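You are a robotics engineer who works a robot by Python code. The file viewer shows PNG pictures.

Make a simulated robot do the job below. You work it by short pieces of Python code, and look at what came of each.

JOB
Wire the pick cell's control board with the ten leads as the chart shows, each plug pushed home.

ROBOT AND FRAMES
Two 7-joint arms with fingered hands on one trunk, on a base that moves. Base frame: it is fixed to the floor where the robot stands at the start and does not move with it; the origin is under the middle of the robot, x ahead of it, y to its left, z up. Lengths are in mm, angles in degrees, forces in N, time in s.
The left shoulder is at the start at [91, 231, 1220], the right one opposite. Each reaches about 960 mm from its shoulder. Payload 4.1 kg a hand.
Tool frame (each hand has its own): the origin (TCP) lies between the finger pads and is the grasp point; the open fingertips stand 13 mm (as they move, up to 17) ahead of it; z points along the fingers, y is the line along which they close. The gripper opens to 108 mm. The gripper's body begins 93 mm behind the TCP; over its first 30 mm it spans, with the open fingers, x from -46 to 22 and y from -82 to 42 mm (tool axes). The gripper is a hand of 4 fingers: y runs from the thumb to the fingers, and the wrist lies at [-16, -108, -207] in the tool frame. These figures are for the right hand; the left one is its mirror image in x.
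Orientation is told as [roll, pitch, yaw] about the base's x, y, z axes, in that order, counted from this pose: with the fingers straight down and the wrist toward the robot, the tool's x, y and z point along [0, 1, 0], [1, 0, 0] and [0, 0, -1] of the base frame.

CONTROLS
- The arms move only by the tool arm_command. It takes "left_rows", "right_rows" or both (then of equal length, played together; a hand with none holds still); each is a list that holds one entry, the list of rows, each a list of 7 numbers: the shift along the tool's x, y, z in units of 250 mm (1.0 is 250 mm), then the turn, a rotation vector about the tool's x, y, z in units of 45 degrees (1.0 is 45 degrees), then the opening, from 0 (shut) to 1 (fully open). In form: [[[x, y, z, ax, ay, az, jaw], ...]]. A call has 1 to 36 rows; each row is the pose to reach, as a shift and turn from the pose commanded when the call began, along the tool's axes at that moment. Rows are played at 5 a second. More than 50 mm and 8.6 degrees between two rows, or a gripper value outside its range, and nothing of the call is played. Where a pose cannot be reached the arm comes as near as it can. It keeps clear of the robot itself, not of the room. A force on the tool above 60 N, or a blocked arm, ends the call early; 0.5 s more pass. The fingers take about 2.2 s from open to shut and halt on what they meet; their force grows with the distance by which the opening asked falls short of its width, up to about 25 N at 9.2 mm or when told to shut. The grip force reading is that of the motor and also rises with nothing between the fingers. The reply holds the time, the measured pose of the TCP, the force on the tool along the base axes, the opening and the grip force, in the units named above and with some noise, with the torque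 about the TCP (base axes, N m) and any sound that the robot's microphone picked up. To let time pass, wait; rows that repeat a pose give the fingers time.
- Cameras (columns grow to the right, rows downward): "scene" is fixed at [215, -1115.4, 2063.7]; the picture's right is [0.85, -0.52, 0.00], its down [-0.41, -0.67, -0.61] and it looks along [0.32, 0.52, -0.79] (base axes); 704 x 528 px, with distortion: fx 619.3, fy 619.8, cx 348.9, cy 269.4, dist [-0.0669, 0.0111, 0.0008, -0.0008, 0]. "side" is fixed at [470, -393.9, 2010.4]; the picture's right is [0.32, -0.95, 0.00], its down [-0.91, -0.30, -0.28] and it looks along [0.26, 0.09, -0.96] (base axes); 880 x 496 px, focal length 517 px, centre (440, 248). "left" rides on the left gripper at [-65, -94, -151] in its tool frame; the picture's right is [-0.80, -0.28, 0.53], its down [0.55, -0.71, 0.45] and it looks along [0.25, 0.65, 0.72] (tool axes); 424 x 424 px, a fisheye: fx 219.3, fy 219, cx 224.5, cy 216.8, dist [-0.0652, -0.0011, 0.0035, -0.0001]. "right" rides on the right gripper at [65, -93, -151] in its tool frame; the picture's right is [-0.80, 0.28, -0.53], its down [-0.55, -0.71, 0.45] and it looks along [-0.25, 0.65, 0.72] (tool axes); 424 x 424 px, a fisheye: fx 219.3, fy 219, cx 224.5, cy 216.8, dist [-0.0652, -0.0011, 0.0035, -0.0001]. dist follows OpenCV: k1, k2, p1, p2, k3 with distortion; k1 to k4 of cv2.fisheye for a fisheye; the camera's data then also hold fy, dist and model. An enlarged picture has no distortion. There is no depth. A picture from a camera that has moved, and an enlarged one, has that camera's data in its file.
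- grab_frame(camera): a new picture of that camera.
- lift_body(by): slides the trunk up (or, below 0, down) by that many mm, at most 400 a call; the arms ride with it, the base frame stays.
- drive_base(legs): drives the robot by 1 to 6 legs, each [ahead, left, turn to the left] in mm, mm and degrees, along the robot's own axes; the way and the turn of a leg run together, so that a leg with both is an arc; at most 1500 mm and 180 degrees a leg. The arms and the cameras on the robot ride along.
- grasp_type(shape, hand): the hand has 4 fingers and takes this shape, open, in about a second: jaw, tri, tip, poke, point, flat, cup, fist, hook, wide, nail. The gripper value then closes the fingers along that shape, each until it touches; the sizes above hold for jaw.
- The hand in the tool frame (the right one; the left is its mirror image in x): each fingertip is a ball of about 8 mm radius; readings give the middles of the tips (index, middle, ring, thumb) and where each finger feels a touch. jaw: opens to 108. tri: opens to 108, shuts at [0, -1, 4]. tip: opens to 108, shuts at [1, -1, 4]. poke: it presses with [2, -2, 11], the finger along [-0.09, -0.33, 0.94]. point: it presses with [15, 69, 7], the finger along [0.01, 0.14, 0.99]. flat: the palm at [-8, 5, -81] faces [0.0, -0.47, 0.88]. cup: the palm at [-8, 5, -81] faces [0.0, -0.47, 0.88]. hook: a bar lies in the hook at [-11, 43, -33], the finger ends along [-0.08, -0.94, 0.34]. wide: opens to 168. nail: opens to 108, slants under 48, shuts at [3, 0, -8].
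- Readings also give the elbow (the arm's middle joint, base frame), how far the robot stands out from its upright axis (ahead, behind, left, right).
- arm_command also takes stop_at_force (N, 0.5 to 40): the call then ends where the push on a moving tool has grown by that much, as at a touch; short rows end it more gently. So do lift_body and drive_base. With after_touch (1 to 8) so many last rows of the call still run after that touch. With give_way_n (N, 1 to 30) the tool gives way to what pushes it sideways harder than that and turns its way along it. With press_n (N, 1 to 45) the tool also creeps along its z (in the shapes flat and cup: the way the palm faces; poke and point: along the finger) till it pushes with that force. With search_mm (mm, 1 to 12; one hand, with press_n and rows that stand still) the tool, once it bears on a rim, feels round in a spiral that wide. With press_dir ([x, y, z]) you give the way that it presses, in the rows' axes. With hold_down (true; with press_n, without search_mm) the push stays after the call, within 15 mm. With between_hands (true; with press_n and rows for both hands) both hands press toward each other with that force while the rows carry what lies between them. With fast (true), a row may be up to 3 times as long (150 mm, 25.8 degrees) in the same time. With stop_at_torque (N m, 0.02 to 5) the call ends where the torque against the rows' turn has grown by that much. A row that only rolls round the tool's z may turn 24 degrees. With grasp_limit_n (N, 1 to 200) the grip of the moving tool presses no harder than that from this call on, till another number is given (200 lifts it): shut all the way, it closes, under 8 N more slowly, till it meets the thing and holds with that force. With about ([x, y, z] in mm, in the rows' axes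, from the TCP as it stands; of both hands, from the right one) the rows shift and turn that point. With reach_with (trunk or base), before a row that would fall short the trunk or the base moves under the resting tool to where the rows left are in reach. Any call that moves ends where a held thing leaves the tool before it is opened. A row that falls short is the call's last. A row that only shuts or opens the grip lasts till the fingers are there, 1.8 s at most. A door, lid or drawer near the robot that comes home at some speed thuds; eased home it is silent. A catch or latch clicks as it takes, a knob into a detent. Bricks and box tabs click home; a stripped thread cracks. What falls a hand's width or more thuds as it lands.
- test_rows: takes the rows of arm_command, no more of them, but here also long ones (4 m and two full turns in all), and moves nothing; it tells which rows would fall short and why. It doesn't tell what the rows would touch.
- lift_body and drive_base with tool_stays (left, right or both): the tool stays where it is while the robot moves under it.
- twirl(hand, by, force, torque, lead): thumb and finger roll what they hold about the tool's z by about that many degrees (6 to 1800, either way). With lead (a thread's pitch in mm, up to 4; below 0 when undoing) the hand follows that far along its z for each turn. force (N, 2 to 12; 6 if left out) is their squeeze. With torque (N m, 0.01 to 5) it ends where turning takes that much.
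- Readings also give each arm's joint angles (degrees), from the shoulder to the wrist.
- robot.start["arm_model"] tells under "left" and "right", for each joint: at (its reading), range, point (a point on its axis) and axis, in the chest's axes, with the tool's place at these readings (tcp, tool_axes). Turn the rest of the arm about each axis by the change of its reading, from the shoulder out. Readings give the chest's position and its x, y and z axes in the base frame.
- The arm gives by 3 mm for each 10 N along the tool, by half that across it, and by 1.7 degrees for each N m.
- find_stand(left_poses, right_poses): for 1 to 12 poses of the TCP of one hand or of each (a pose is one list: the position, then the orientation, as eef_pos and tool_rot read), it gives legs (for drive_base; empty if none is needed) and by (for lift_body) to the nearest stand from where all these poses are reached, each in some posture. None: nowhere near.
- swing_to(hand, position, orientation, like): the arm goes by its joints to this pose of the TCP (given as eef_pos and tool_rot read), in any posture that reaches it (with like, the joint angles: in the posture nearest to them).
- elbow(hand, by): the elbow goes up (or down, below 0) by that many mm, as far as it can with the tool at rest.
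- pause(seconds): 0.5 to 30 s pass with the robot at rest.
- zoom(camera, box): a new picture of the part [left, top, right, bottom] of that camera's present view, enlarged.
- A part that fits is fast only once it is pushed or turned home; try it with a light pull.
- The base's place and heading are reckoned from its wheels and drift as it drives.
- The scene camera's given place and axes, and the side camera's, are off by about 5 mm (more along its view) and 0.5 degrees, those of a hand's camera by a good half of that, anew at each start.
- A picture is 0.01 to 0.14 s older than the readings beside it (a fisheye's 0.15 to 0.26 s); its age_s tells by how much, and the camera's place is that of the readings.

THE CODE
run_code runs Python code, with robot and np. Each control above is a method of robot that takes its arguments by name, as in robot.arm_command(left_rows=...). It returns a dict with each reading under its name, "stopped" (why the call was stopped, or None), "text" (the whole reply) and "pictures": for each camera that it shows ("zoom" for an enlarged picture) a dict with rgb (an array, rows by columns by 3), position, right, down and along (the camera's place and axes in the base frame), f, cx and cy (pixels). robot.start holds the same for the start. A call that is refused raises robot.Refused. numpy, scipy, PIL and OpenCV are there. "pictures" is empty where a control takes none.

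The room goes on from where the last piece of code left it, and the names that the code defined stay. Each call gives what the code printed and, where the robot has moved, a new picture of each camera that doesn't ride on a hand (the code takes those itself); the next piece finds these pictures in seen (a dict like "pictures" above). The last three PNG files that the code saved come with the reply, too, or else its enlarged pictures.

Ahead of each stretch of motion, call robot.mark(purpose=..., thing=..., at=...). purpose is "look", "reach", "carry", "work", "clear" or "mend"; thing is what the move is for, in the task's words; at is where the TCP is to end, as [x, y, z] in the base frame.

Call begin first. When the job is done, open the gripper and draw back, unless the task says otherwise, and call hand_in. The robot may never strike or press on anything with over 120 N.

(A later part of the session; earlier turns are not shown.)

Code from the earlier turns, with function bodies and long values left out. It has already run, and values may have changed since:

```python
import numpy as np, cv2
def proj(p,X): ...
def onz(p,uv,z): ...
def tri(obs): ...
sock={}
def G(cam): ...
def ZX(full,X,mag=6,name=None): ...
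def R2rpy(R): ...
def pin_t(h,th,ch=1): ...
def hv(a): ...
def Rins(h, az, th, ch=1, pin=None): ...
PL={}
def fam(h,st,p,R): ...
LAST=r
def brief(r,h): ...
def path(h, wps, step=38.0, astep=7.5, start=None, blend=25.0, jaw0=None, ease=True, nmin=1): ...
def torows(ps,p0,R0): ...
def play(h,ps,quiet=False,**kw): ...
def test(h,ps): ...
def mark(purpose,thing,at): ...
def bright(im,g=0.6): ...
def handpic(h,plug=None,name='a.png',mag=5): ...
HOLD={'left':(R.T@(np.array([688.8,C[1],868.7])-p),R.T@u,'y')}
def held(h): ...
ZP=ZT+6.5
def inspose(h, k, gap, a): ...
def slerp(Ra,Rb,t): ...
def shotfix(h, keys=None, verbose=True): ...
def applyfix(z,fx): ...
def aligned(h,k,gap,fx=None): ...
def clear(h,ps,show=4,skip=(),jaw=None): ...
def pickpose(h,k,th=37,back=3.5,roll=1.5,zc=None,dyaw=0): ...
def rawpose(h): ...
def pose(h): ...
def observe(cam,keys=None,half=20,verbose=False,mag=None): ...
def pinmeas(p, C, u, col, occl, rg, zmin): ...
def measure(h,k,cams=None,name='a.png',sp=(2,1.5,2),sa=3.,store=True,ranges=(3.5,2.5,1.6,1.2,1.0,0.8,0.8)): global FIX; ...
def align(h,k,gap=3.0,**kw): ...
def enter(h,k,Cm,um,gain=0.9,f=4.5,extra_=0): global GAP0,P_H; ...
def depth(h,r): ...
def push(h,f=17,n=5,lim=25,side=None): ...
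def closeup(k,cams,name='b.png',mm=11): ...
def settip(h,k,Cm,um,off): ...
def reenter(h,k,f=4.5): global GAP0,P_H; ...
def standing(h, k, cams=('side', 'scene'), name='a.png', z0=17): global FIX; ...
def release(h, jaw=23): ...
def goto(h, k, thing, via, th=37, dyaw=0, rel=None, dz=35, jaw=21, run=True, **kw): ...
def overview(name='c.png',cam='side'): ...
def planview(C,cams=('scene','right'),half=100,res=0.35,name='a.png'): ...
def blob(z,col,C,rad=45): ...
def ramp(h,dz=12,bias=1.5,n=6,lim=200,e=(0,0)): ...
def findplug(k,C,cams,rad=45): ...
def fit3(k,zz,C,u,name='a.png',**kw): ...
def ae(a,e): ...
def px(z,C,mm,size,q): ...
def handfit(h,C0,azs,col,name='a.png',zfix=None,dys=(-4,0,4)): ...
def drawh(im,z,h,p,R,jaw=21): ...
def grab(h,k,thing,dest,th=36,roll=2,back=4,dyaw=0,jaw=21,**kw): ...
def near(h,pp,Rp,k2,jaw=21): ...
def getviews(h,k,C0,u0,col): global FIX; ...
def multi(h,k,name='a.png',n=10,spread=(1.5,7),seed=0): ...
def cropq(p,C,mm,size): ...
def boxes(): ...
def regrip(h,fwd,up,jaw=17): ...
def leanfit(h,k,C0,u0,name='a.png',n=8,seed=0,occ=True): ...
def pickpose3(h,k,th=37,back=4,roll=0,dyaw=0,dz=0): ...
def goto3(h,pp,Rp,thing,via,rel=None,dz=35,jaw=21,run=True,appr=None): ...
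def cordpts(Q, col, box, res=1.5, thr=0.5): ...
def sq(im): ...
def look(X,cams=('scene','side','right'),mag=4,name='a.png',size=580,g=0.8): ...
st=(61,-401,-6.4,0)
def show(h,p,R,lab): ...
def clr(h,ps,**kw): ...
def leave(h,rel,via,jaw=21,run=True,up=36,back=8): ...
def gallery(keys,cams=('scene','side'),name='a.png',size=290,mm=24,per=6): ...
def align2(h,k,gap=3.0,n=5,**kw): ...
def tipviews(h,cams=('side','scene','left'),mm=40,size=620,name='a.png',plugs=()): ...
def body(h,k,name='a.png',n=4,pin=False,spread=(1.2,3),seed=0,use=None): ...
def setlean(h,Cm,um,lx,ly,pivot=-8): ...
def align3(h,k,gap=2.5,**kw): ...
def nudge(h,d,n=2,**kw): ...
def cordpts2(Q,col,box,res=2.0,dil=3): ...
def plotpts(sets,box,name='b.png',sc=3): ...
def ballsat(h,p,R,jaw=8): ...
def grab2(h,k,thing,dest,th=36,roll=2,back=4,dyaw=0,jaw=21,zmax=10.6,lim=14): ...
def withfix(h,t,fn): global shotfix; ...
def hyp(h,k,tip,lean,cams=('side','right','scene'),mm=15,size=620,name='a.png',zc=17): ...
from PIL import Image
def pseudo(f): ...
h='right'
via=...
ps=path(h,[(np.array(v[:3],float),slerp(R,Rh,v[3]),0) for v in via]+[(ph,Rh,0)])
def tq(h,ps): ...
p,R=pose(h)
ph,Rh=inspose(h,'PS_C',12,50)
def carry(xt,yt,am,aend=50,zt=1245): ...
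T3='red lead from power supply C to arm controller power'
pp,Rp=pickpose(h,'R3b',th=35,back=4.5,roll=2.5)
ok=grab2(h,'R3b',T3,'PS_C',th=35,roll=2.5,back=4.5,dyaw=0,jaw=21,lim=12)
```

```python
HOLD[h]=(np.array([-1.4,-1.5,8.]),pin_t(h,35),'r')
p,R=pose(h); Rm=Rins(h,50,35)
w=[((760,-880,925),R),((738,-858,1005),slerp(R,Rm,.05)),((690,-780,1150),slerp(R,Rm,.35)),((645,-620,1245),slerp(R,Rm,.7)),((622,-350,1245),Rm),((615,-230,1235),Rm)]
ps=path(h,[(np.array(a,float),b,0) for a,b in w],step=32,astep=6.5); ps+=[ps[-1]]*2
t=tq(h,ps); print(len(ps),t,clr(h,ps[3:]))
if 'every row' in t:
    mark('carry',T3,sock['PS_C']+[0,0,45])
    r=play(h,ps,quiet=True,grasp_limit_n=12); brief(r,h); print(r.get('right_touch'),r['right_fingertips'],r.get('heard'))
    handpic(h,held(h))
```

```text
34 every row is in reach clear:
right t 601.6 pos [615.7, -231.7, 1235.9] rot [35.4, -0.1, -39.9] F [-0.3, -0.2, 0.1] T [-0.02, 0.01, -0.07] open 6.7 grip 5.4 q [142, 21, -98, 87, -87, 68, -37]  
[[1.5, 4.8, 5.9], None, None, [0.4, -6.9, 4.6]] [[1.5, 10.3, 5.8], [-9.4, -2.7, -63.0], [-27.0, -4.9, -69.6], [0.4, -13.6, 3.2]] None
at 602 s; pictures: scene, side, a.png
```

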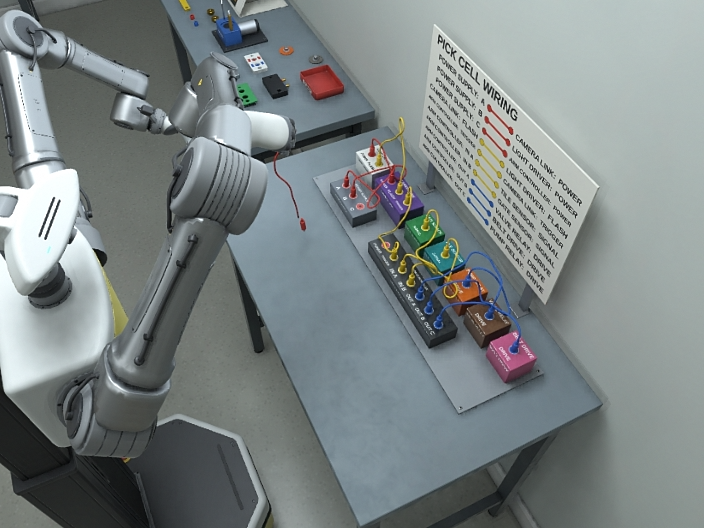

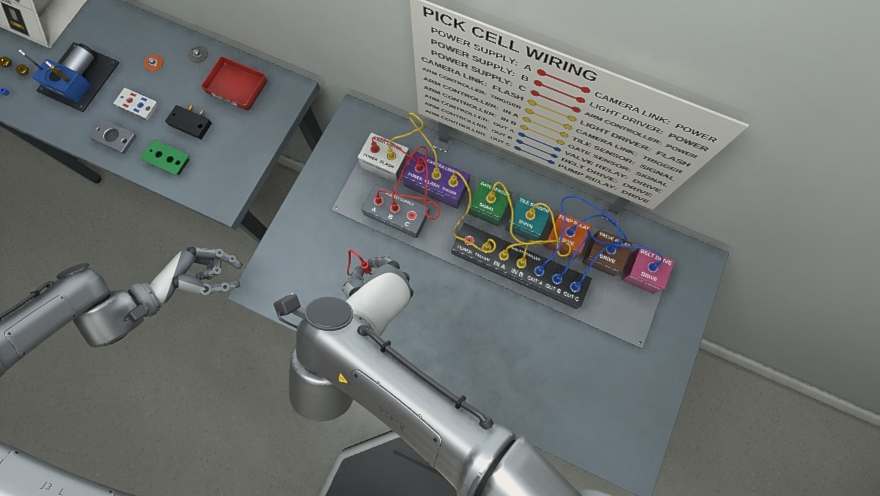

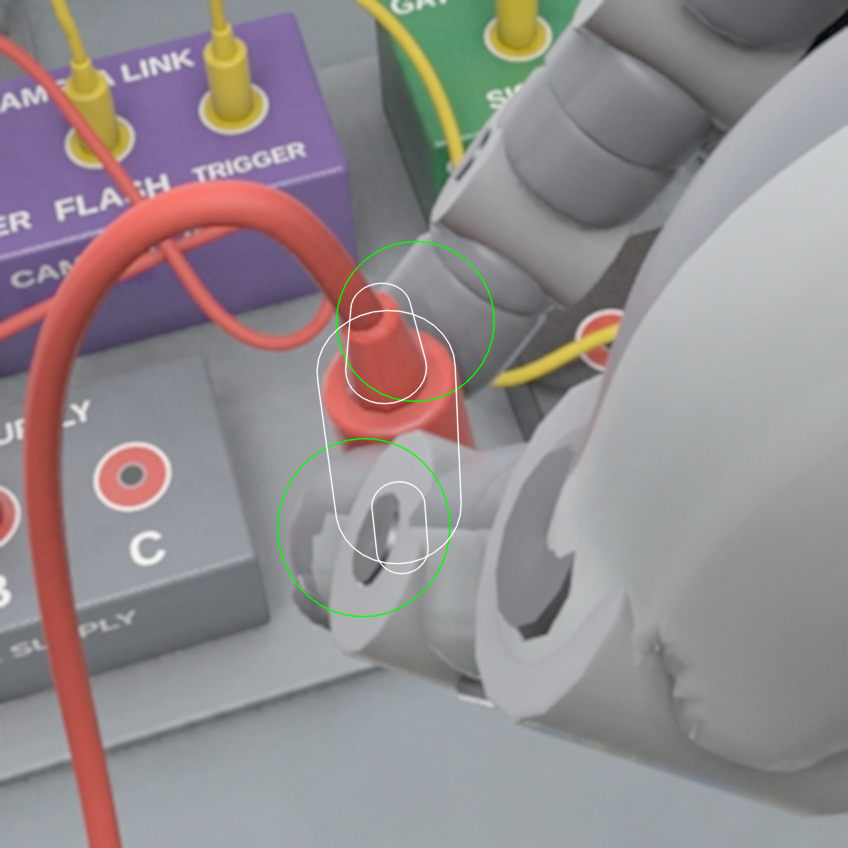

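```python
pseudo(findplug); pseudo(look); pseudo(clear)
fs=G('scene'); X0=onz(fs,(303,225),915); print(X0)
look(X0,('scene','left','right'),mag=4,name='a.png')
```

```text
findplug (k, C, cams, rad=45) 
 k 0 [] lower ()0 ->col build_lis ->obs build_lis ->zz 
 cams get_iter for_iter:to L5 ->c 
 G c ()1 ->f np linalg norm np array C ()1 f 'position' [] - ()1 ->d ZX f, C c ('side', 'scene') contains_ pop_jump_:to L2 6 jump_forw:to L3 float np clip d 70 / 2.5 12 ()3 ()1 ()3 ->z 
 c ('left', 'right') contains_ pop_jump_:to L4 applyfix z shotfix c None False ()3 ()2 ->z 
 obs append z blob z, col C, rad ()4 build_tup ()1 zz append z ()1 jump_back:to L1 
 end_for 
 tri obs ()1 unpack_se ->X, err print 'blob' X np round err 1 ()2 ()3 X, zz build_tup return_va 

look (X, cams=('scene', 'side', 'right'), mag=4, name='a.png', size=580, g=0.8) 
 cams get_iter c swap build_lis swap get_iter for_iter:to L2 ->c cv2 resize sq bright ZX G c ()1 np array X float ()2 mag ()3 'rgb' [] g ()2 ()1 size, size build_tup cv2 INTER_CUBIC ('interpolation',) ()3 list_appe jump_back:to L1 end_for ->ims ->c 
 Image fromarray np hstack ims ()1 ()1 save name ()1 return_co:None 
 swap 
 swap ->c reraise 

clear (h, ps, show=4, skip=(), jaw=None) 
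 isinstance ps tuple ()2 to_bool pop_jump_:to L1 ps build_lis ->ps 
 boxes ()0 ->B build_map ->best 
 enumerate ps ()1 get_iter extended_ for_iter:to L13 unpack_se ->i, w 
 handballs h, jaw copy to_bool pop_jump_:to L5 max len w ()1 2 compare_o:bool(>) pop_jump_:to L3 w 2 [] jump_forw:to L4 21 13 ()2 ()2 unpack_se ->names, A w 0 [] A None None build_sli None 3 build_sli build_tup [] w 1 [] T @ + ->X np c_ X OB - EB @ X OB - NB @ X None None build_sli 2 build_tup [] build_tup [] ->L 
 B items ()0 get_iter extended_ for_iter:to L12 unpack_se ->k, b 
 k, skip contains_ pop_jump_:to L7 jump_back:to L6 
 np array b 0 None 2 build_sli [] ()1 ->lo np array b 1 None 2 build_sli [] ()1 ->hi np maximum lo, L - L hi - ()2 ->q np linalg norm np maximum q 0 ()2 1 ('axis',) ()2 np minimum q max 1 ()1 0 ()2 + A None None build_sli 3 build_tup [] - ->d 
 np where d 25 compare_o:< ()1 0 [] get_iter for_iter:to L11 ->j 
 k 'table' compare_o:bool(==) pop_jump_:to L9 names j [] ('itip', 'ttip') contains_ pop_jump_:to L9 jump_back:to L8 
 names j [] k build_tup ->key 
 key best contains_ pop_jump_:to L10 d j [] best key [] 0 [] compare_o:bool(<) pop_jump_:to L10 jump_back:to L8 d j [] i build_tup best key -> jump_back:to L8 
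 end_for extended_ jump_back:to L6 
 end_for extended_ jump_back:to L2 
 end_for 
 sorted best items ()0 <code object <lambda> at 0x7fed367f3910, file "<string>", line 35> make_func ('key',) ()2 ->s 
 show to_bool pop_jump_:to L14 print 'clear:' ', ' join <code object <genexpr> at 0x7fed368389b0, file "<string>", line 36> make_func s None show binary_sl get_iter ()0 ()1 ()2 
 s to_bool pop_jump_:to L15 s 0 [] 1 [] 0 [] return_va 25.0 return_va 

[[ 660.9 -200.1  915. ]]
at 605 s; pictures: a.png
```

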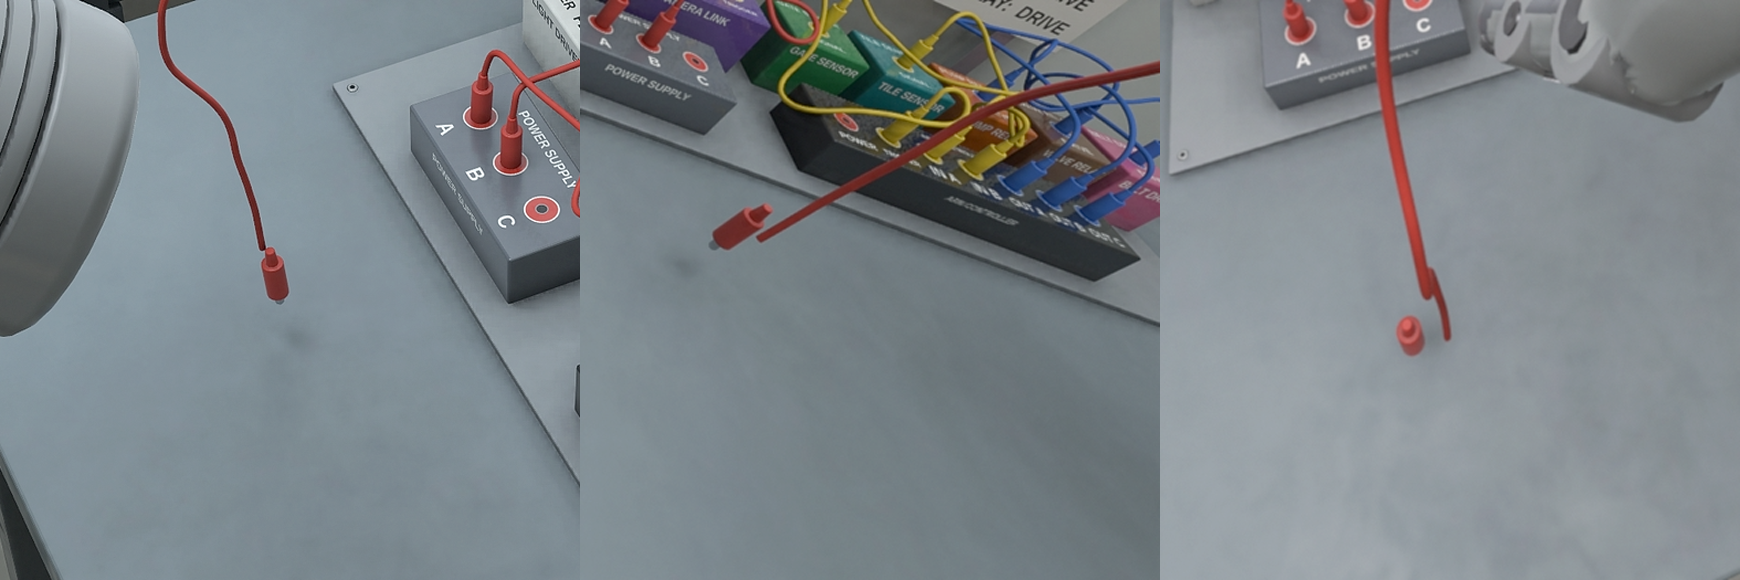

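```python
for (x,y) in [(600,-120),(640,-140),(670,-160),(620,-220),(660,-240)]:
    row=[]
    for a in (70,90,110,130,150,170):
        PL['tmp']=(np.array([x,y,ZP]),hv(a)); pp,Rp=pickpose('left','tmp',th=35,back=4.5,roll=2)
        f=fam('left',st,pp,Rp); c=clr('left',(pp,Rp,21),skip=('table',),show=1)
        row.append('%d:%d %s'%(a,round(f[0]),c[6:]))
    print(x,y,row)
del PL['tmp']
for a in (-40,-30,-20,-10,0):
    R_=Rins('left',a,35); p_=sock['AC_P']+[0,0,29.5]; f=fam('left',st,p_,R_); print(a,round(f[0]),f[1],clr('left',(p_,R_,13)))
p,R=pose(h)
for tgt in [(590,-170,1222),(570,-170,1222),(590,-150,1222),(570,-150,1222),(600,-130,1222),(560,-190,1222)]:
    print(tgt,tq(h,path(h,[(np.array(tgt,float),R,0),(np.array(tgt,float)-[0,0,25],R,0)])))
```

```text
600 -120 ['70:14 ', '90:18 ', '110:18 ', '130:14 ', '150:10 ', '170:4  cam/PS 14@0']
640 -140 ['70:18 ', '90:20 ', '110:18 ', '130:14 ', '150:8  cam/plate 19@0', '170:1  cam/PS 4@0']
670 -160 ['70:20 ', '90:22 ', '110:19 ', '130:13 ', '150:6  cam/AC -15@0', '170:-9  palm/PS 9@0']
620 -220 ['70:17 ', '90:20 ', '110:18 ', '130:12 ', '150:6  cam/plate 24@0', '170:-9  cam/AC -19@0']
660 -240 ['70:20 ', '90:22 ', '110:18 ', '130:11 ', '150:3  cam/AC -14@0', '170:-9  cam/AC -26@0']
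-40 32 [  95.6   42.9 -103.2   92.4 -131.5   67.5  -24.7] clear: ttip/plugAC_T 15@0, ttip/AC 18@0, itip/AC 18@0, ttip/sleeveAC_T 18@0
-30 38 [  98.3   38.  -106.5   88.5 -125.8   73.1  -17.4] clear: ttip/plugAC_T 14@0, ttip/sleeveAC_T 17@0, ttip/AC 18@0, itip/AC 18@0
-20 37 [  99.8   33.4 -108.6   83.4 -119.4   78.   -11.9] clear: ttip/plugAC_T 14@0, thumb/sleeveAC_T 14@0, ttip/sleeveAC_T 16@0, thumb/plugAC_T 16@0
-10 32 [ 100.5   29.1 -110.1   77.  -112.9   82.6   -7.9] clear: thumb/sleeveAC_T 10@0, thumb/plugAC_T 13@0, ttip/plugAC_T 13@0, ttip/sleeveAC_T 16@0
0 28 [ 100.5   24.9 -111.2   69.5 -106.6   87.    -4.9] clear: thumb/sleeveAC_T 6@0, thumb/plugAC_T 11@0, ttip/plugAC_T 14@0, ttip/sleeveAC_T 16@0
(590, -170, 1222) every row is in reach
(570, -170, 1222) every row is in reach
(590, -150, 1222) every row is in reach
(570, -150, 1222) every row is in reach
(600, -130, 1222) every row is in reach
(560, -190, 1222) every row is in reach
at 608 s; pictures: scene, side
```

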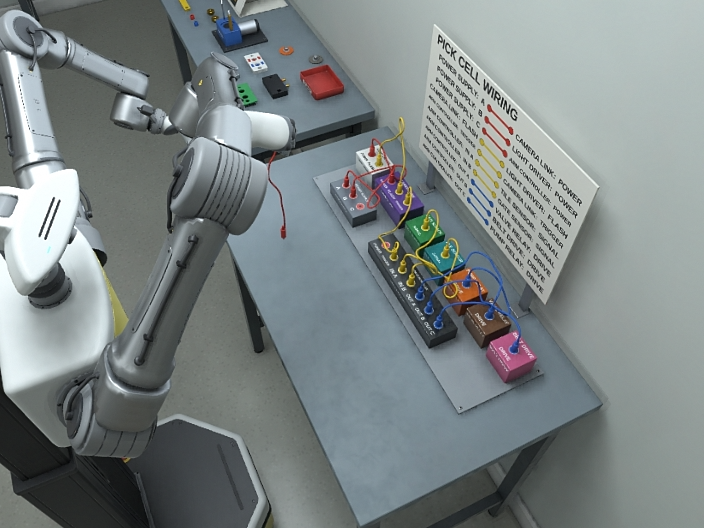

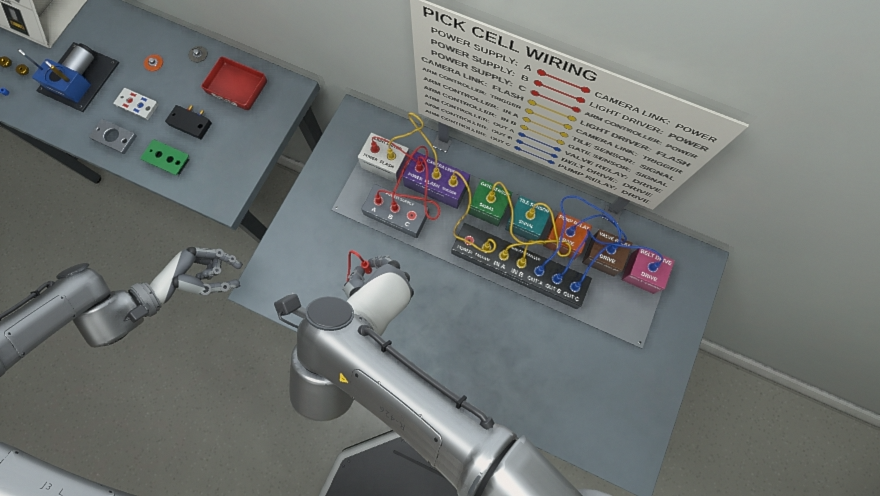

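```python
def redblob(z,X,rad=90):
    im=z['rgb'].astype(float); m=((im[...,0]>im[...,1]*1.5)&(im[...,0]>90)).astype(np.uint8)
    d=cv2.distanceTransform(m,cv2.DIST_L2,5); uv=proj(z,np.array([X]))[0]
    yy,xx=np.mgrid[:d.shape[0],:d.shape[1]]; d=d*(np.hypot(xx-uv[0],yy-uv[1])<rad)
    s=d>0.8*d.max(); return np.array([xx[s].mean(),yy[s].mean()])
out=[]
for i in range(6):
    obs=[]
    for c in ('scene','left'):
        z=ZX(G(c),np.array([635,-190,905.]),4); obs.append((z,redblob(z,np.array([635,-190,905.]),130)))
    X,e=tri(obs); out.append(X); print(X,np.round(e,1))
print(np.mean(out,0))
```

```text
[ 607.9 -187.   919.6] [0.1 0.1]
[ 657.  -206.9  927.6] [14.1 14.1]
[ 634.9 -165.3  920.9] [5. 5.]
[ 633.3 -205.1  942.3] [28.4 28.4]
[ 662.7 -196.6  952. ] [19.9 19.9]
[ 617.7 -181.6  914.3] [0.5 0.5]
[ 635.6 -190.4  929.5]
at 613 s; pictures: 5081_zoom.png, 5083_zoom.png, 5085_zoom.png
```

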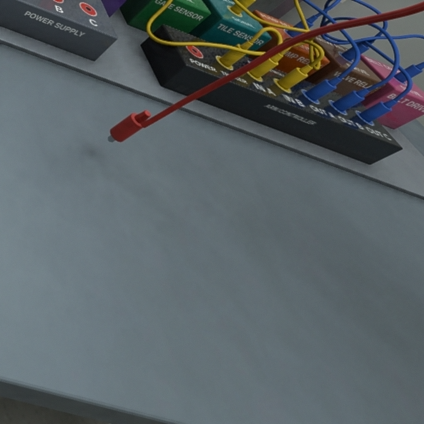

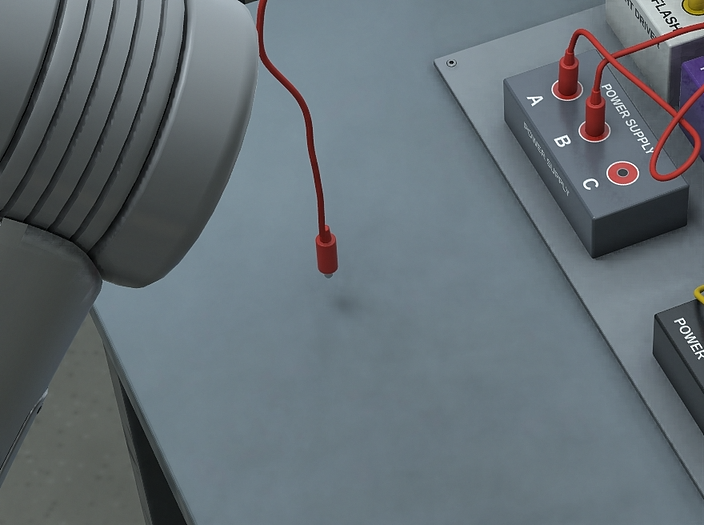

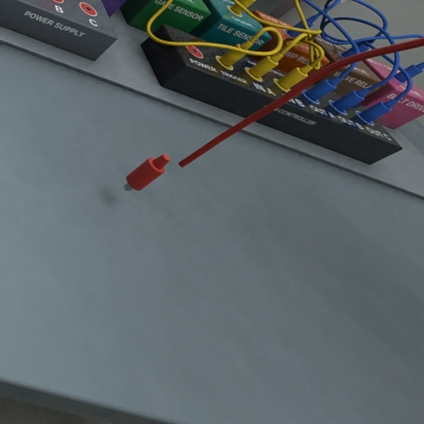

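```python
p,R=pose(h); ph,Rh=inspose(h,'PS_C',12,52)
w1=[((618,-175,1226),R),((618,-152,1212),R),((618,-152,1197),R)]
w2=[((613,-215,1160),R),((612,-280,1102),R),((680,-275,1048),Rh),((772,-236,1005),Rh),(ph+[-8,-3,28],Rh),(ph,Rh)]
ps=path(h,[(np.array(a,float),b,0) for a,b in w1],step=18,blend=12)
ps2=path(h,[(np.array(a,float),b,0) for a,b in w2],step=26,start=ps[-1][:2],jaw0=0)
ps=ps+ps2+[ps2[-1]]*2
t=tq(h,ps); print(len(ps),t,clr(h,ps))
if 'every row' in t:
    mark('carry',T3,ph)
    r=play(h,ps,quiet=True,grasp_limit_n=12); brief(r,h); print(r.get('right_touch'),r['right_fingertips'],r.get('heard'))
    Cm,um=body(h,'PS_C',n=6,spread=(1.2,4))
```

```text
29 every row is in reach clear:
right t 622.1 pos [818.9, -220.0, 947.7] rot [34.6, 0.3, -38.3] F [0.1, -0.7, -0.5] T [0.04, 0.0, -0.01] open 3.5 grip 5.7 q [101, 1, -96, 49, -120, 57, -50]  
[[1.7, 3.8, 6.6], None, None, [0.5, -8.2, 5.7]] [[2.5, 8.6, 5.3], [-9.4, -2.7, -63.0], [-27.2, -3.7, -70.4], [0.4, -13.6, 3.2]] None
no sockets seen
shift [0. 0. 0.]
117 tool [-3.7 -2.6  8.6] tip [-6.6 -4.6 10.9] lean [ -8.7 -10.8] {'n': [22, 25, 0, 37], 'pin': [], 'rms': 0.22, 'tipsd': [0.41, 0.34, 0.21]}
101 tool [-3.4 -2.7  8.9] tip [-5.5 -4.3 10.8] lean [ -6.5 -11. ] {'n': [24, 24, 0, 30], 'pin': [], 'rms': 0.27, 'tipsd': [0.47, 0.42, 0.25]}
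100 tool [-3.6 -2.7  8.6] tip [-6.2 -4.7 11. ] lean [ -7.8 -11.4] {'n': [22, 24, 0, 37], 'pin': [], 'rms': 0.33, 'tipsd': [0.39, 0.34, 0.2]}
at 622 s; pictures: scene, side, a.png
```

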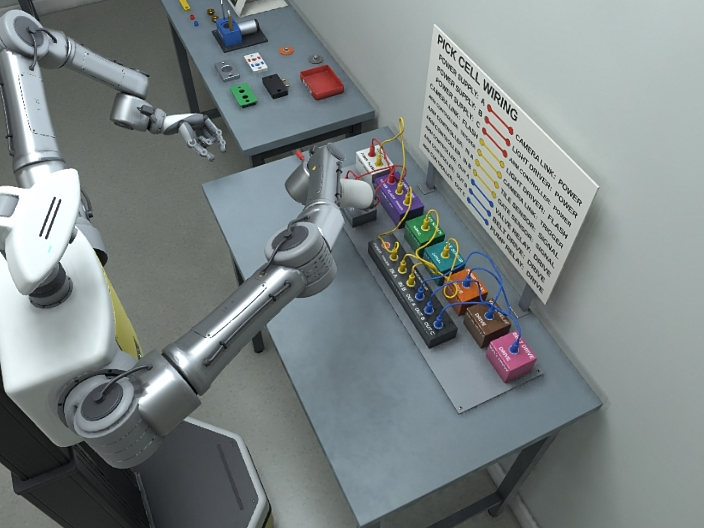

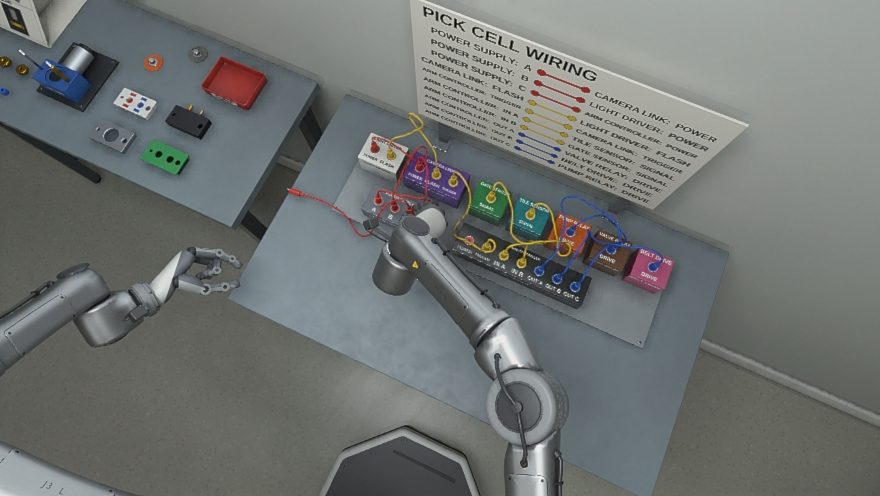

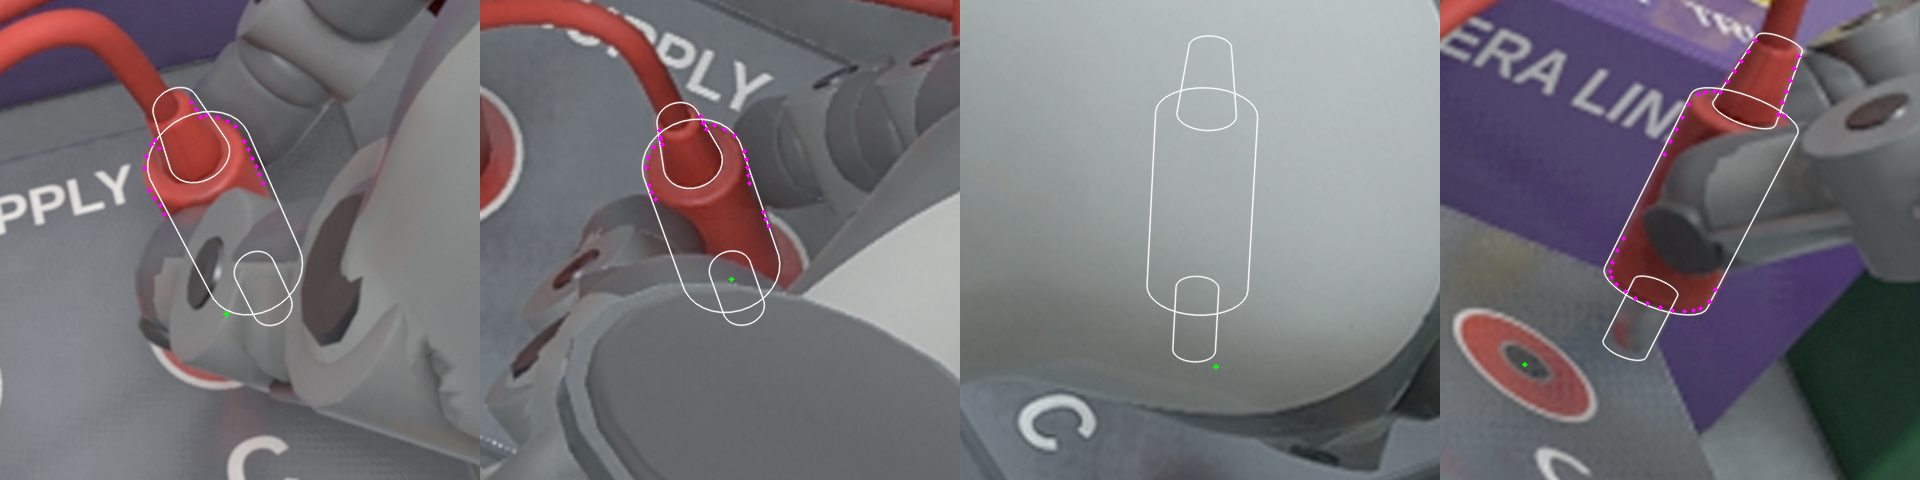

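```python
for f in (withfix,shotfix,getviews,body,align3,aligned,setlean,enter,depth,ramp,hyp,nudge): pseudo(f)
fs=G('side'); XL=onz(fs,(294,191),ZP)[0]; print(XL)
look(XL,('scene','side','left'),mag=4,name='b.png')
```

```text
r a swap build_lis swap get_iter for_iter:to L5 ->a sock a 'k' [] [] list_appe jump_back:to L4 end_for swap ->a ()1 ->S 
 D S cam p build_tup <code object res at 0x5572534fcaa0, file "<string>", line 78> make_func set_funct:closure ->res 
 least_squares res np zeros 6 ()1 'soft_l1' 2 ('loss', 'f_scale') ()4 ->r 
 verbose to_bool pop_jump_:to L6 print 'shot' len ob ()1 'shift' np round r x None 3 binary_sl 1 ()2 'rot' np round r x 3 None binary_sl 2 ()2 tolist ()0 'res' round float np abs r fun None -6 binary_sl ()1 max ()0 0.15 * ()1 2 ()2 ()8 
 Rot from_rotvec np radians r x 3 None binary_sl ()1 ()1 as_matrix ()0 r x None 3 binary_sl p build_tup return_va 
 swap 
 swap ->a reraise 
 swap 
 swap ->a reraise 

getviews (h, k, C0, u0, col) 
 shotfix h False ('verbose',) ()2 ->fx, fx ->FIX applyfix ZX G h ()1 C0 5 ()3 fx ()2 build_lis ('side', 'scene') get_iter c swap build_lis swap get_iter for_iter:to L2 ->c ZX G c ()1 C0 6 ()3 list_appe jump_back:to L1 end_for swap ->c + ->ps 
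 OTHER h [] ->c G c ()1 ->f C0 f 'position' [] - ->d np linalg norm d ()1 ->dist 
 d, f 'along' [] @ dist / 0.3 compare_o:bool(>) pop_jump_:to L6 
 sorted sock get_iter a swap build_lis swap get_iter for_iter:to L5 ->a, a DONE contains_ pop_jump_:to L4 jump_back:to L3 a list_appe jump_back:to L3 end_for swap ->a C0 build_tup <code object <lambda> at 0x7fed3688a310, file "code143", line 6> make_func set_funct:closure ('key',) ()2 None 8 binary_sl ->nr 
 ps append applyfix ZX f C0 u0 PINL col [] 2 / 3 + * + float np clip dist 45 / 4 15 ()3 ()1 ()3 shotfix c, nr False ()3 ()2 ()1 
 ps return_va 
 swap 
 swap ->c reraise 
 swap 
 swap ->a reraise 

body (h, k, name='a.png', n=4, pin=False, spread=(1.2, 3), seed=0, use=None) 
 held h ()1 unpack_se ->C0, u0 ->col getviews h k, C0 u0, col ()5 ->ps FIX unpack_se ->Rc, t ->p, Rc pose h ()1 1 [] @ ->R HOLD h [] unpack_se ->c ->ut ->col, p t + R c @ + ->C0 R ut @ ->u0 np random default_rng seed ()1 ->rg build_lis ->B 
 use to_bool pop_jump_:to L3 use get_iter i swap build_lis swap get_iter for_iter:to L2 ->i ps i [] list_appe jump_back:to L1 end_for ->ps ->i 
 range n ()1 get_iter for_iter:to L9 ->i 
 unit u0 i to_bool pop_jump_:to L5 rg normal 3 ('size',) ()1 spread 1 [] * 57.3 / jump_forw:to L6 0 + ()1 ->u1 C0 i to_bool pop_jump_:to L7 rg normal 3 ('size',) ()1 spread 0 [] * jump_forw:to L8 0 + ->C1 
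 edgefit ps C1 u1 col R h ut build_tup <code object <lambda> at 0x7fed3682b430, file "code231", line 9> make_func set_funct:closure (3, 3, 3) 6 R (3.5, 2.5, 1.6, 1.2, 1.0, 0.8, 0.8) pin sock k [] 2 [] ('sp', 'sa', 'Rp', 'ranges', 'pin', 'zmin') ()11 ->o 
 B append sum o 2 [] 'n' [] ()1 0.5 o 2 [] 'rms' [] + / o build_tup ()1 jump_back:to L4 
 end_for 
 B sort <code object <lambda> at 0x7fed36714810, file "code231", line 11> make_func ('key',) ()1 print 'shift' t ()2 
 B None 3 binary_sl get_iter for_iter:to L11 unpack_se ->s ->o print round s ()1 'tool' R T o 0 [] p - t - @ 'tip' o 0 [] o 1 [] 13 PINL col [] + * + sock k [] - 'lean' np degrees o 1 [] None 2 binary_sl ()1 o 2 [] ()8 jump_back:to L10 end_for 
 B 0 [] 1 [] unpack_se ->C ->u ->info ->U R T C p - t - @ R T u @ col build_tup HOLD h -> 27 PINL col [] 0.4 * + ->mm 
 Image fromarray np hstack zip ps U ()2 get_iter z a swap build_lis swap get_iter for_iter:to L13 unpack_se ->z ->a bright cropu z C u PINL col [] 0.5 * 1 + * + mm 480 C u col build_tup build_lis sock k [] build_lis a ()7 0.75 ()2 list_appe jump_back:to L12 end_for swap ->a ->z ()1 ()1 save name ()1 C u build_tup return_va 
 swap 
 swap ->i reraise 
 swap 
 swap ->a ->z reraise 

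align3 (h, k, gap=2.5, **kw) 
 aligned h, k gap ()3 unpack_se ->pa, Ra path h, pa Ra 0 build_tup build_lis 6 2.5 ('step', 'astep') ()4 ->ps, ps ps -1 [] build_lis 2 * += ->ps 
 play h, ps build_tup 'quiet' True build_map kw dict_merg ()1 ->r brief r, h ()2 print r get h '_touch' + ()1 np array r, h '_fingertips' + [] ()1 0 3 build_lis [] tolist ()0 ()2 body h, k (0.8, 2) ('spread',) ()3 return_va 

aligned (h, k, gap, fx=None) 
 fx copy to_bool pop_jump_:to L1 FIX unpack_se ->Rc, t ->_ pose h ()1 unpack_se ->p, R HOLD h [] unpack_se ->c, ut ->col, Rc R @ ->Rt, Rt ut @ ->u 
 np cross u DOWN ()2 ->ax Rot from_rotvec ax max np linalg norm ax ()1 1e-09 ()2 / np arcsin np linalg norm ax ()1 ()1 * ()1 as_matrix ()0 Rt @ ->Rn 
 sock k [] 0 0 13 PINL col [] + gap + build_lis + Rn, c @ - ->pn 
 pn t - Rc T Rn @ build_tup return_va 

setlean (h, Cm, um, lx, ly, pivot=-8) 
 FIX unpack_se ->Rc, t ->p, Rc pose h ()1 1 [] @ ->R unit np array np radians lx ()1 np radians ly ()1 -1.0 build_lis ()1 ()1 ->u2, Cm um, pivot * + u2, pivot * - ->C2 
 R T C2, p - t - @ R T u2 @ HOLD h [] 2 [] build_tup HOLD h -> C2, u2 build_tup return_va 

enter (h, k, Cm, um, gain=0.9, f=4.5, extra_=0) 
 HOLD h [] 2 [] ->col, Cm um 13 PINL col [] + * + ->tip sock k [] tip - build_lis (1, 1, 0) list_exte * gain * ->e, tip 2 [] sock k [] 2 [] - ->GAP0 pose h ()1 unpack_se ->p, R p rawpose h ()1 0 [] + 2 / ->P_H 
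 col 'b' compare_o:bool(!=) pop_jump_:to L1 1.5 jump_forw:to L2 2.5 ->st GAP0 PINL col [] + 1 - extra_ + ->tot 
 0.5 1.3 build_lis list np arange 2.5 min GAP0 4 + tot ()2 1.3 ()3 ()1 + ->ds, ds list np arange ds -1 [] st + tot, st ()3 ()1 += ->ds 
 play h, ds get_iter d swap build_lis swap get_iter for_iter:to L4 ->d, p e + 0 0 d unary_neg build_lis + R 0 build_tup list_appe jump_back:to L3 end_for swap ->d True f ('quiet', 'stop_at_force') ()4 ->r brief r h ()2 depth h r ()2 r return_va 
 swap 
 swap ->d reraise 

depth (h, r) 
 P_H pose h ()1 0 [] rawpose h ()1 0 [] + 2 / - ->d print ' depth by arm' round d 2 [] GAP0 - 1 ()2 'shift' d None 2 binary_sl unary_neg 'touch' r get h '_touch' + ()1 'heard' r get 'heard' ()1 'mean' r get h '_mean force' + ()1 ()10 d 2 [] GAP0 - return_va 

ramp (h, dz=12, bias=1.5, n=6, lim=200, e=(0, 0)) 
 pose h ()1 unpack_se ->p, R unit R None None build_sli 2 build_tup [] build_lis (1, 1, 0) list_exte * ()1 ->fw, fw bias * np r_ e 0 build_tup [] + ->b 
 range n ()1 get_iter i swap build_lis swap get_iter for_iter:to L2 ->i, p b min 1 i 1 + n 1 - / ()2 * + 0 0 dz unary_neg i 1 + * n / build_lis + R 0 build_tup list_appe jump_back:to L1 end_for ->rows ->i rows, rows -1 [] build_lis += ->rows 
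 play h, rows True lim ('quiet', 'grasp_limit_n') ()4 ->r brief r, h ()2 depth h, r ()2 r return_va 
 swap 
 swap ->i reraise 

hyp (h, k, tip, lean, cams=('side', 'right', 'scene'), mm=15, size=620, name='a.png', zc=17) 
 HOLD h [] 2 [] ->col unit np array np radians lean 0 [] ()1 np radians lean 1 [] ()1 -1.0 build_lis ()1 ()1 ->u sock k [] np array tip float ()2 + u 13 PINL col [] + * - ->C build_lis ->ims 
 cams get_iter extended_ for_iter:to L9 ->c 
 G c ()1 ->f sock k [] 0 0 zc PINL col [] + build_lis + ->X ZX f, X c ('side', 'scene') contains_ pop_jump_:to L2 6 jump_forw:to L3 7 ()3 ->z 
 c ('left', 'right') contains_ pop_jump_:to L4 applyfix z shotfix c None False ()3 ()2 ->z 
 np linspace 0 2 np pi * 25 ()3 None -1 binary_sl ->a_ unit np cross u build_lis (0, 1.0, 0) list_exte ()2 ()1 ->e1 np cross u e1 ()2 ->e2 
 ((-13, 6.5), (13, 6.5), (-23, 2.6)) get_iter s r_ t_ swap build_lis swap get_iter for_iter:to L8 unpack_se ->s ->r_ a_ get_iter get_iter for_iter:to L7 ->t_ C, u s * + r_ np cos t_ ()1 e1 * np sin t_ ()1 e2 * + * + list_appe jump_back:to L6 end_for jump_back:to L5 end_for swap ->t_ ->r_ ->s sock k [] build_lis + ->pts 
 ims append bright crop z X, mm size build_lis pts ()6 0.75 ()2 ()1 extended_ jump_back:to L1 
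 end_for 
 Image fromarray np hstack ims ()1 ()1 save name ()1 C, u build_tup return_va 
 swap 
 swap ->t_ ->r_ ->s reraise 

nudge (h, d, n=2, **kw) 
 pose h ()1 unpack_se ->p, R np array d float ()2 ->d range n ()1 get_iter i swap build_lis swap get_iter for_iter:to L2 ->i, p d, i 1 + * n / + R 0 build_tup list_appe jump_back:to L1 end_for ->rows ->i rows, rows -1 [] build_lis += ->rows 
 play h, rows build_tup 'quiet' True build_map kw dict_merg ()1 ->r brief r, h ()2 r return_va 
 swap 
 swap ->i reraise 

[802.7  77.9 866.9]
at 622 s; pictures: b.png
```

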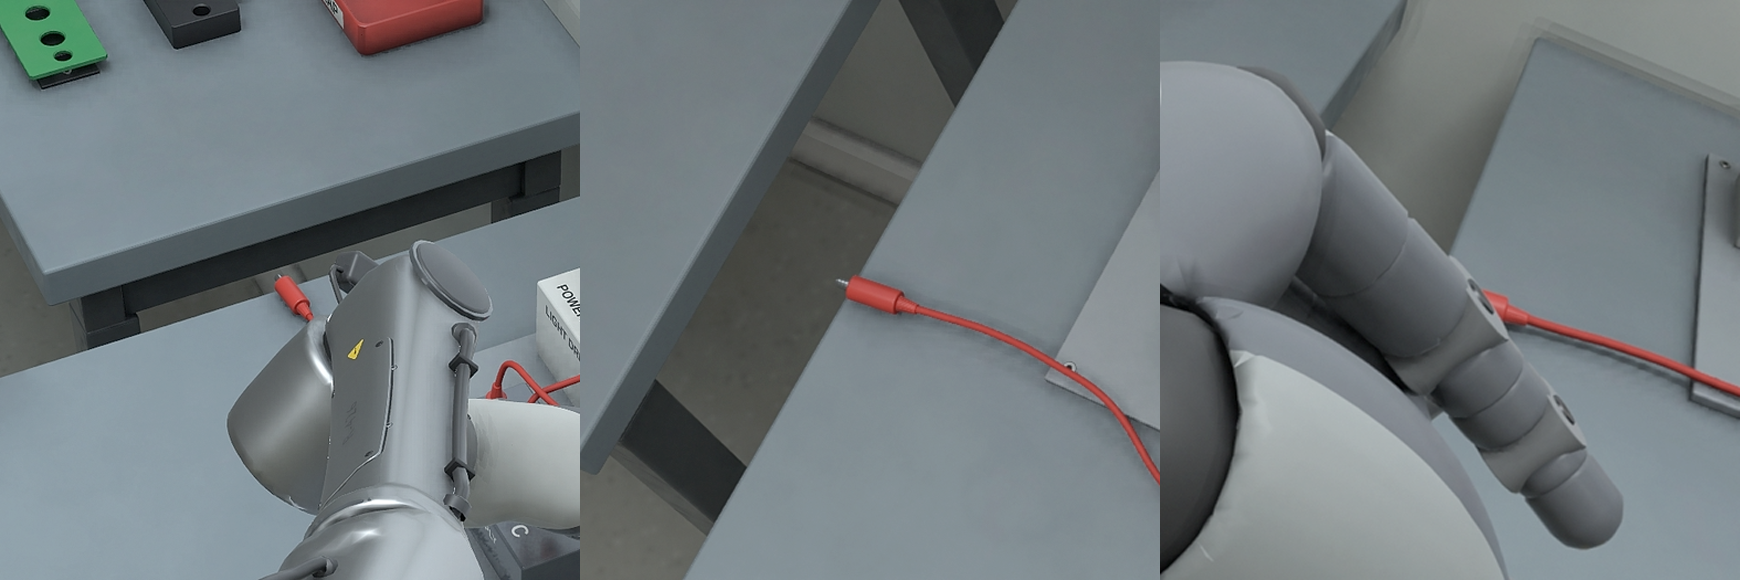

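```python
pseudo(withfix); pseudo(applyfix)
def ringdraw(z,keys,sc=2,r=9.0):
    im=cv2.resize(bright(z['rgb'],0.8),None,fx=sc,fy=sc,interpolation=cv2.INTER_CUBIC)
    a=np.linspace(0,2*np.pi,40)
    for k in keys:
        P=sock[k]+np.c_[r*np.cos(a),r*np.sin(a),0*a]
        uv=(proj(z,P)+0.5)*sc-0.5
        for u in uv:
            if np.all(np.abs(u)<5000): cv2.circle(im,(int(round(u[0])),int(round(u[1]))),1,(0,255,0),-1)
    return im
f=G('right'); z=ZX(f,(sock['PS_B']+sock['PS_C'])/2+[15,0,0],2.6)
Image.fromarray(ringdraw(z,['PS_A','PS_B','PS_C','CL_P','CL_F','CL_T'],3,r=10.5)).save('a.png')
z2=ZX(G('side'),sock['PS_B'],6)
Image.fromarray(ringdraw(z2,['PS_A','PS_B','PS_C','CL_P','CL_F','CL_T'],2,r=10.5)).save('b.png')
```

```text
withfix (h, t, fn) 
 (None, True) h t build_tup <code object sf at 0x7fed3723fb20, file "code255", line 4> make_func set_funct:closure set_funct:defaults ->sf 
 sf ->shotfix 
 fn ()0 
 _shotfix ->shotfix return_va 
 push_exc_ 
 _shotfix ->shotfix reraise 
 copy pop_excep reraise 

applyfix (z, fx) 
 fx unpack_se ->Rc, t ->p dict z ()1 ->q, Rc z 'position' [] p - @ p + t + q 'position' -> 
 ('right', 'down', 'along') get_iter for_iter:to L2 ->k, Rc z, k [] @ q, k -> jump_back:to L1 end_for 
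 q return_va
at 622 s; pictures: a.png, b.png
```

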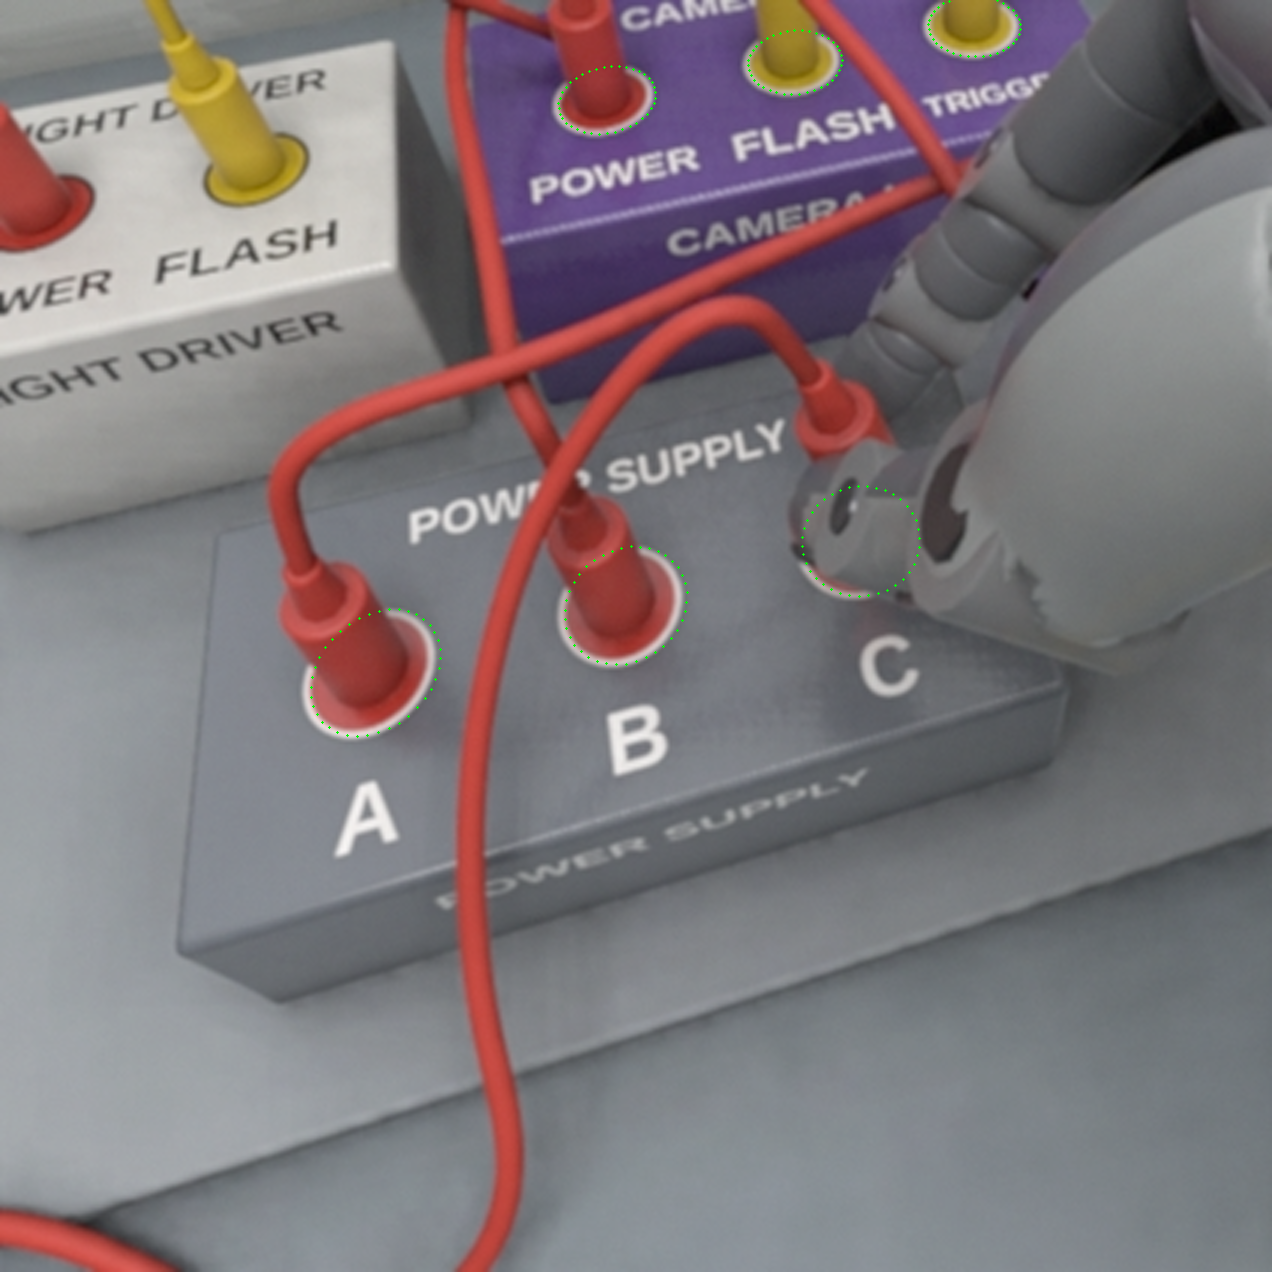

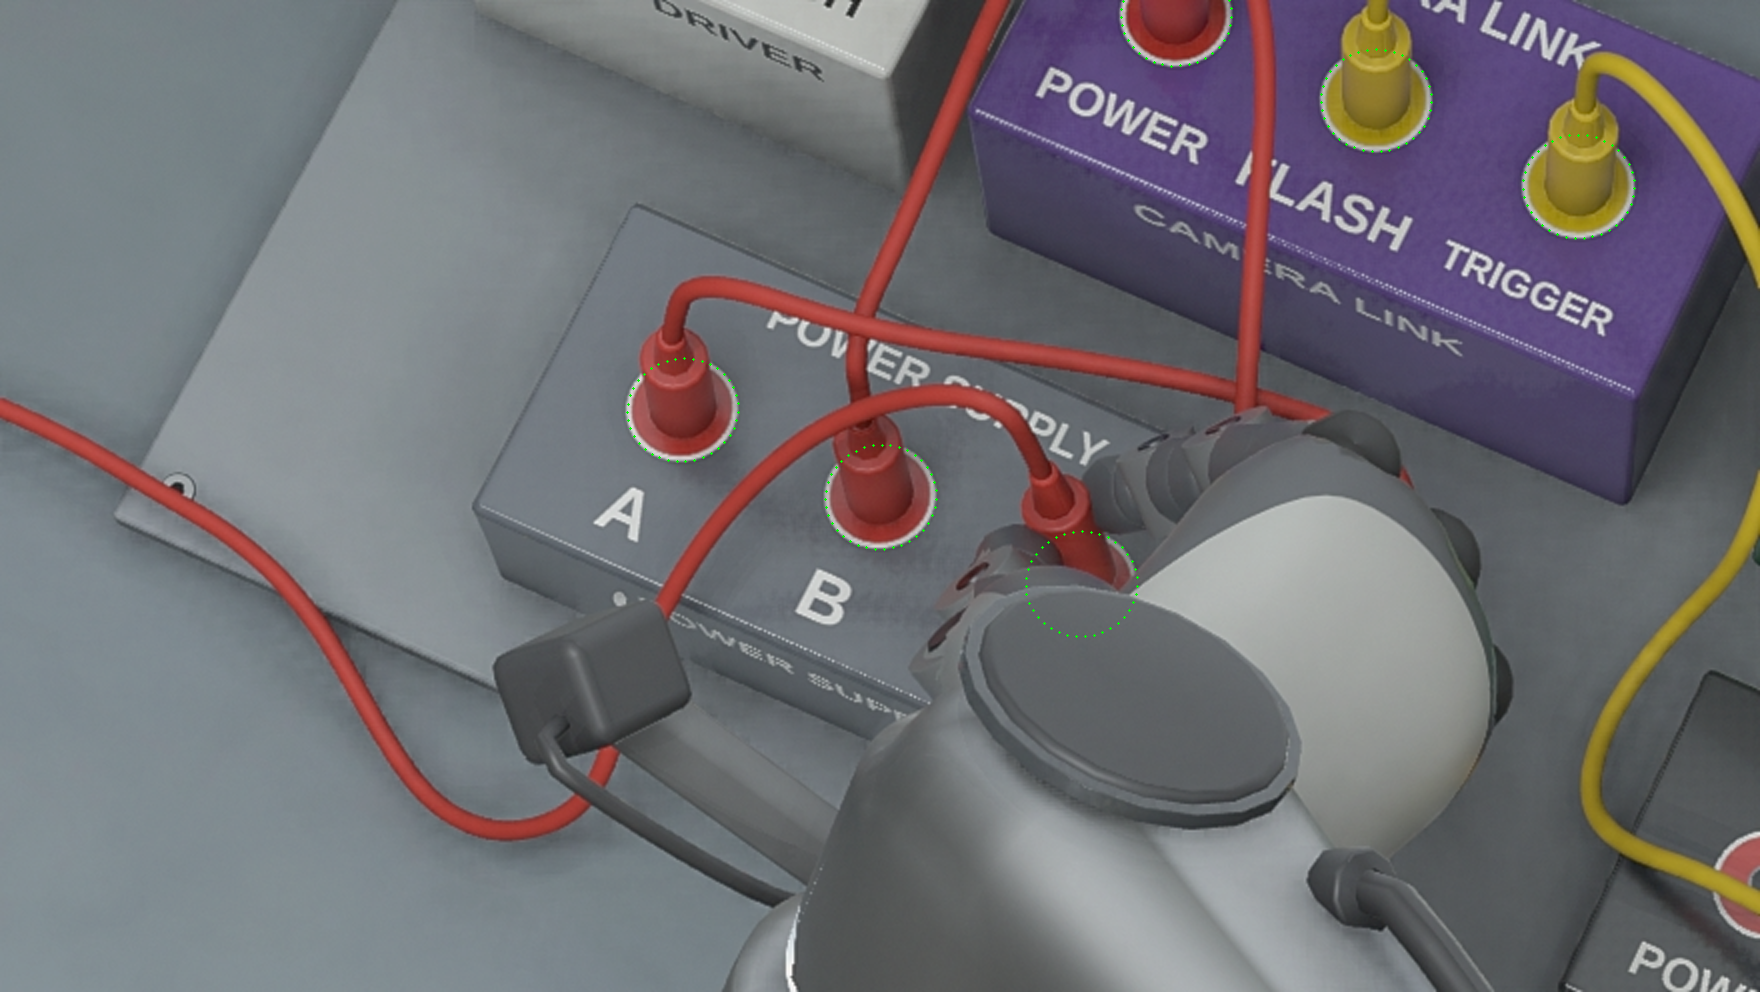

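```python
tR=np.array([0,-0.7,0.])
Cm,um=withfix(h,tR,lambda:body(h,'PS_C',n=6,spread=(1.0,3)))
pa,Ra=aligned(h,'PS_C',2.5); print(pa,R2rpy(Ra),fam(h,st,pa,Ra)[0],clr(h,(pa,Ra,13)),clr(h,(pa-[0,0,13],Ra,13)))
print(tq(h,[(pa,Ra,0),(pa-[0,0,20],Ra,0)])); print(HOLD[h])
```

```text
shift [ 0.  -0.7  0. ]
142 tool [-3.5 -3.   8.8] tip [-6.9 -5.  11. ] lean [ -9.2 -11.4] {'n': [24, 24, 0, 36], 'pin': [], 'rms': 0.09, 'tipsd': [0.41, 0.29, 0.19]}
142 tool [-3.5 -3.   8.8] tip [-6.9 -5.  11. ] lean [ -9.2 -11.4] {'n': [24, 24, 0, 36], 'pin': [], 'rms': 0.09, 'tipsd': [0.41, 0.29, 0.19]}
142 tool [-3.5 -3.   8.8] tip [-7. -5. 11.] lean [ -9.4 -11.4] {'n': [24, 24, 0, 36], 'pin': [], 'rms': 0.09, 'tipsd': [0.41, 0.29, 0.2]}
[ 819.1 -220.3  941.1] [ 49.4   0.1 -38.3] 23.774972769717046 clear: ttip/PS 22@0, itip/PS 22@0, ttip/plugPS_B 24@0 clear: ttip/PS 9@0, itip/PS 9@0, index/PS 19@0, thumb/PS 21@0
every row is in reach
(array([-3.5, -3. ,  8.8]), array([-0.8,  0. ,  0.7]), 'r')
at 622 s; pictures: scene, side, a.png
```

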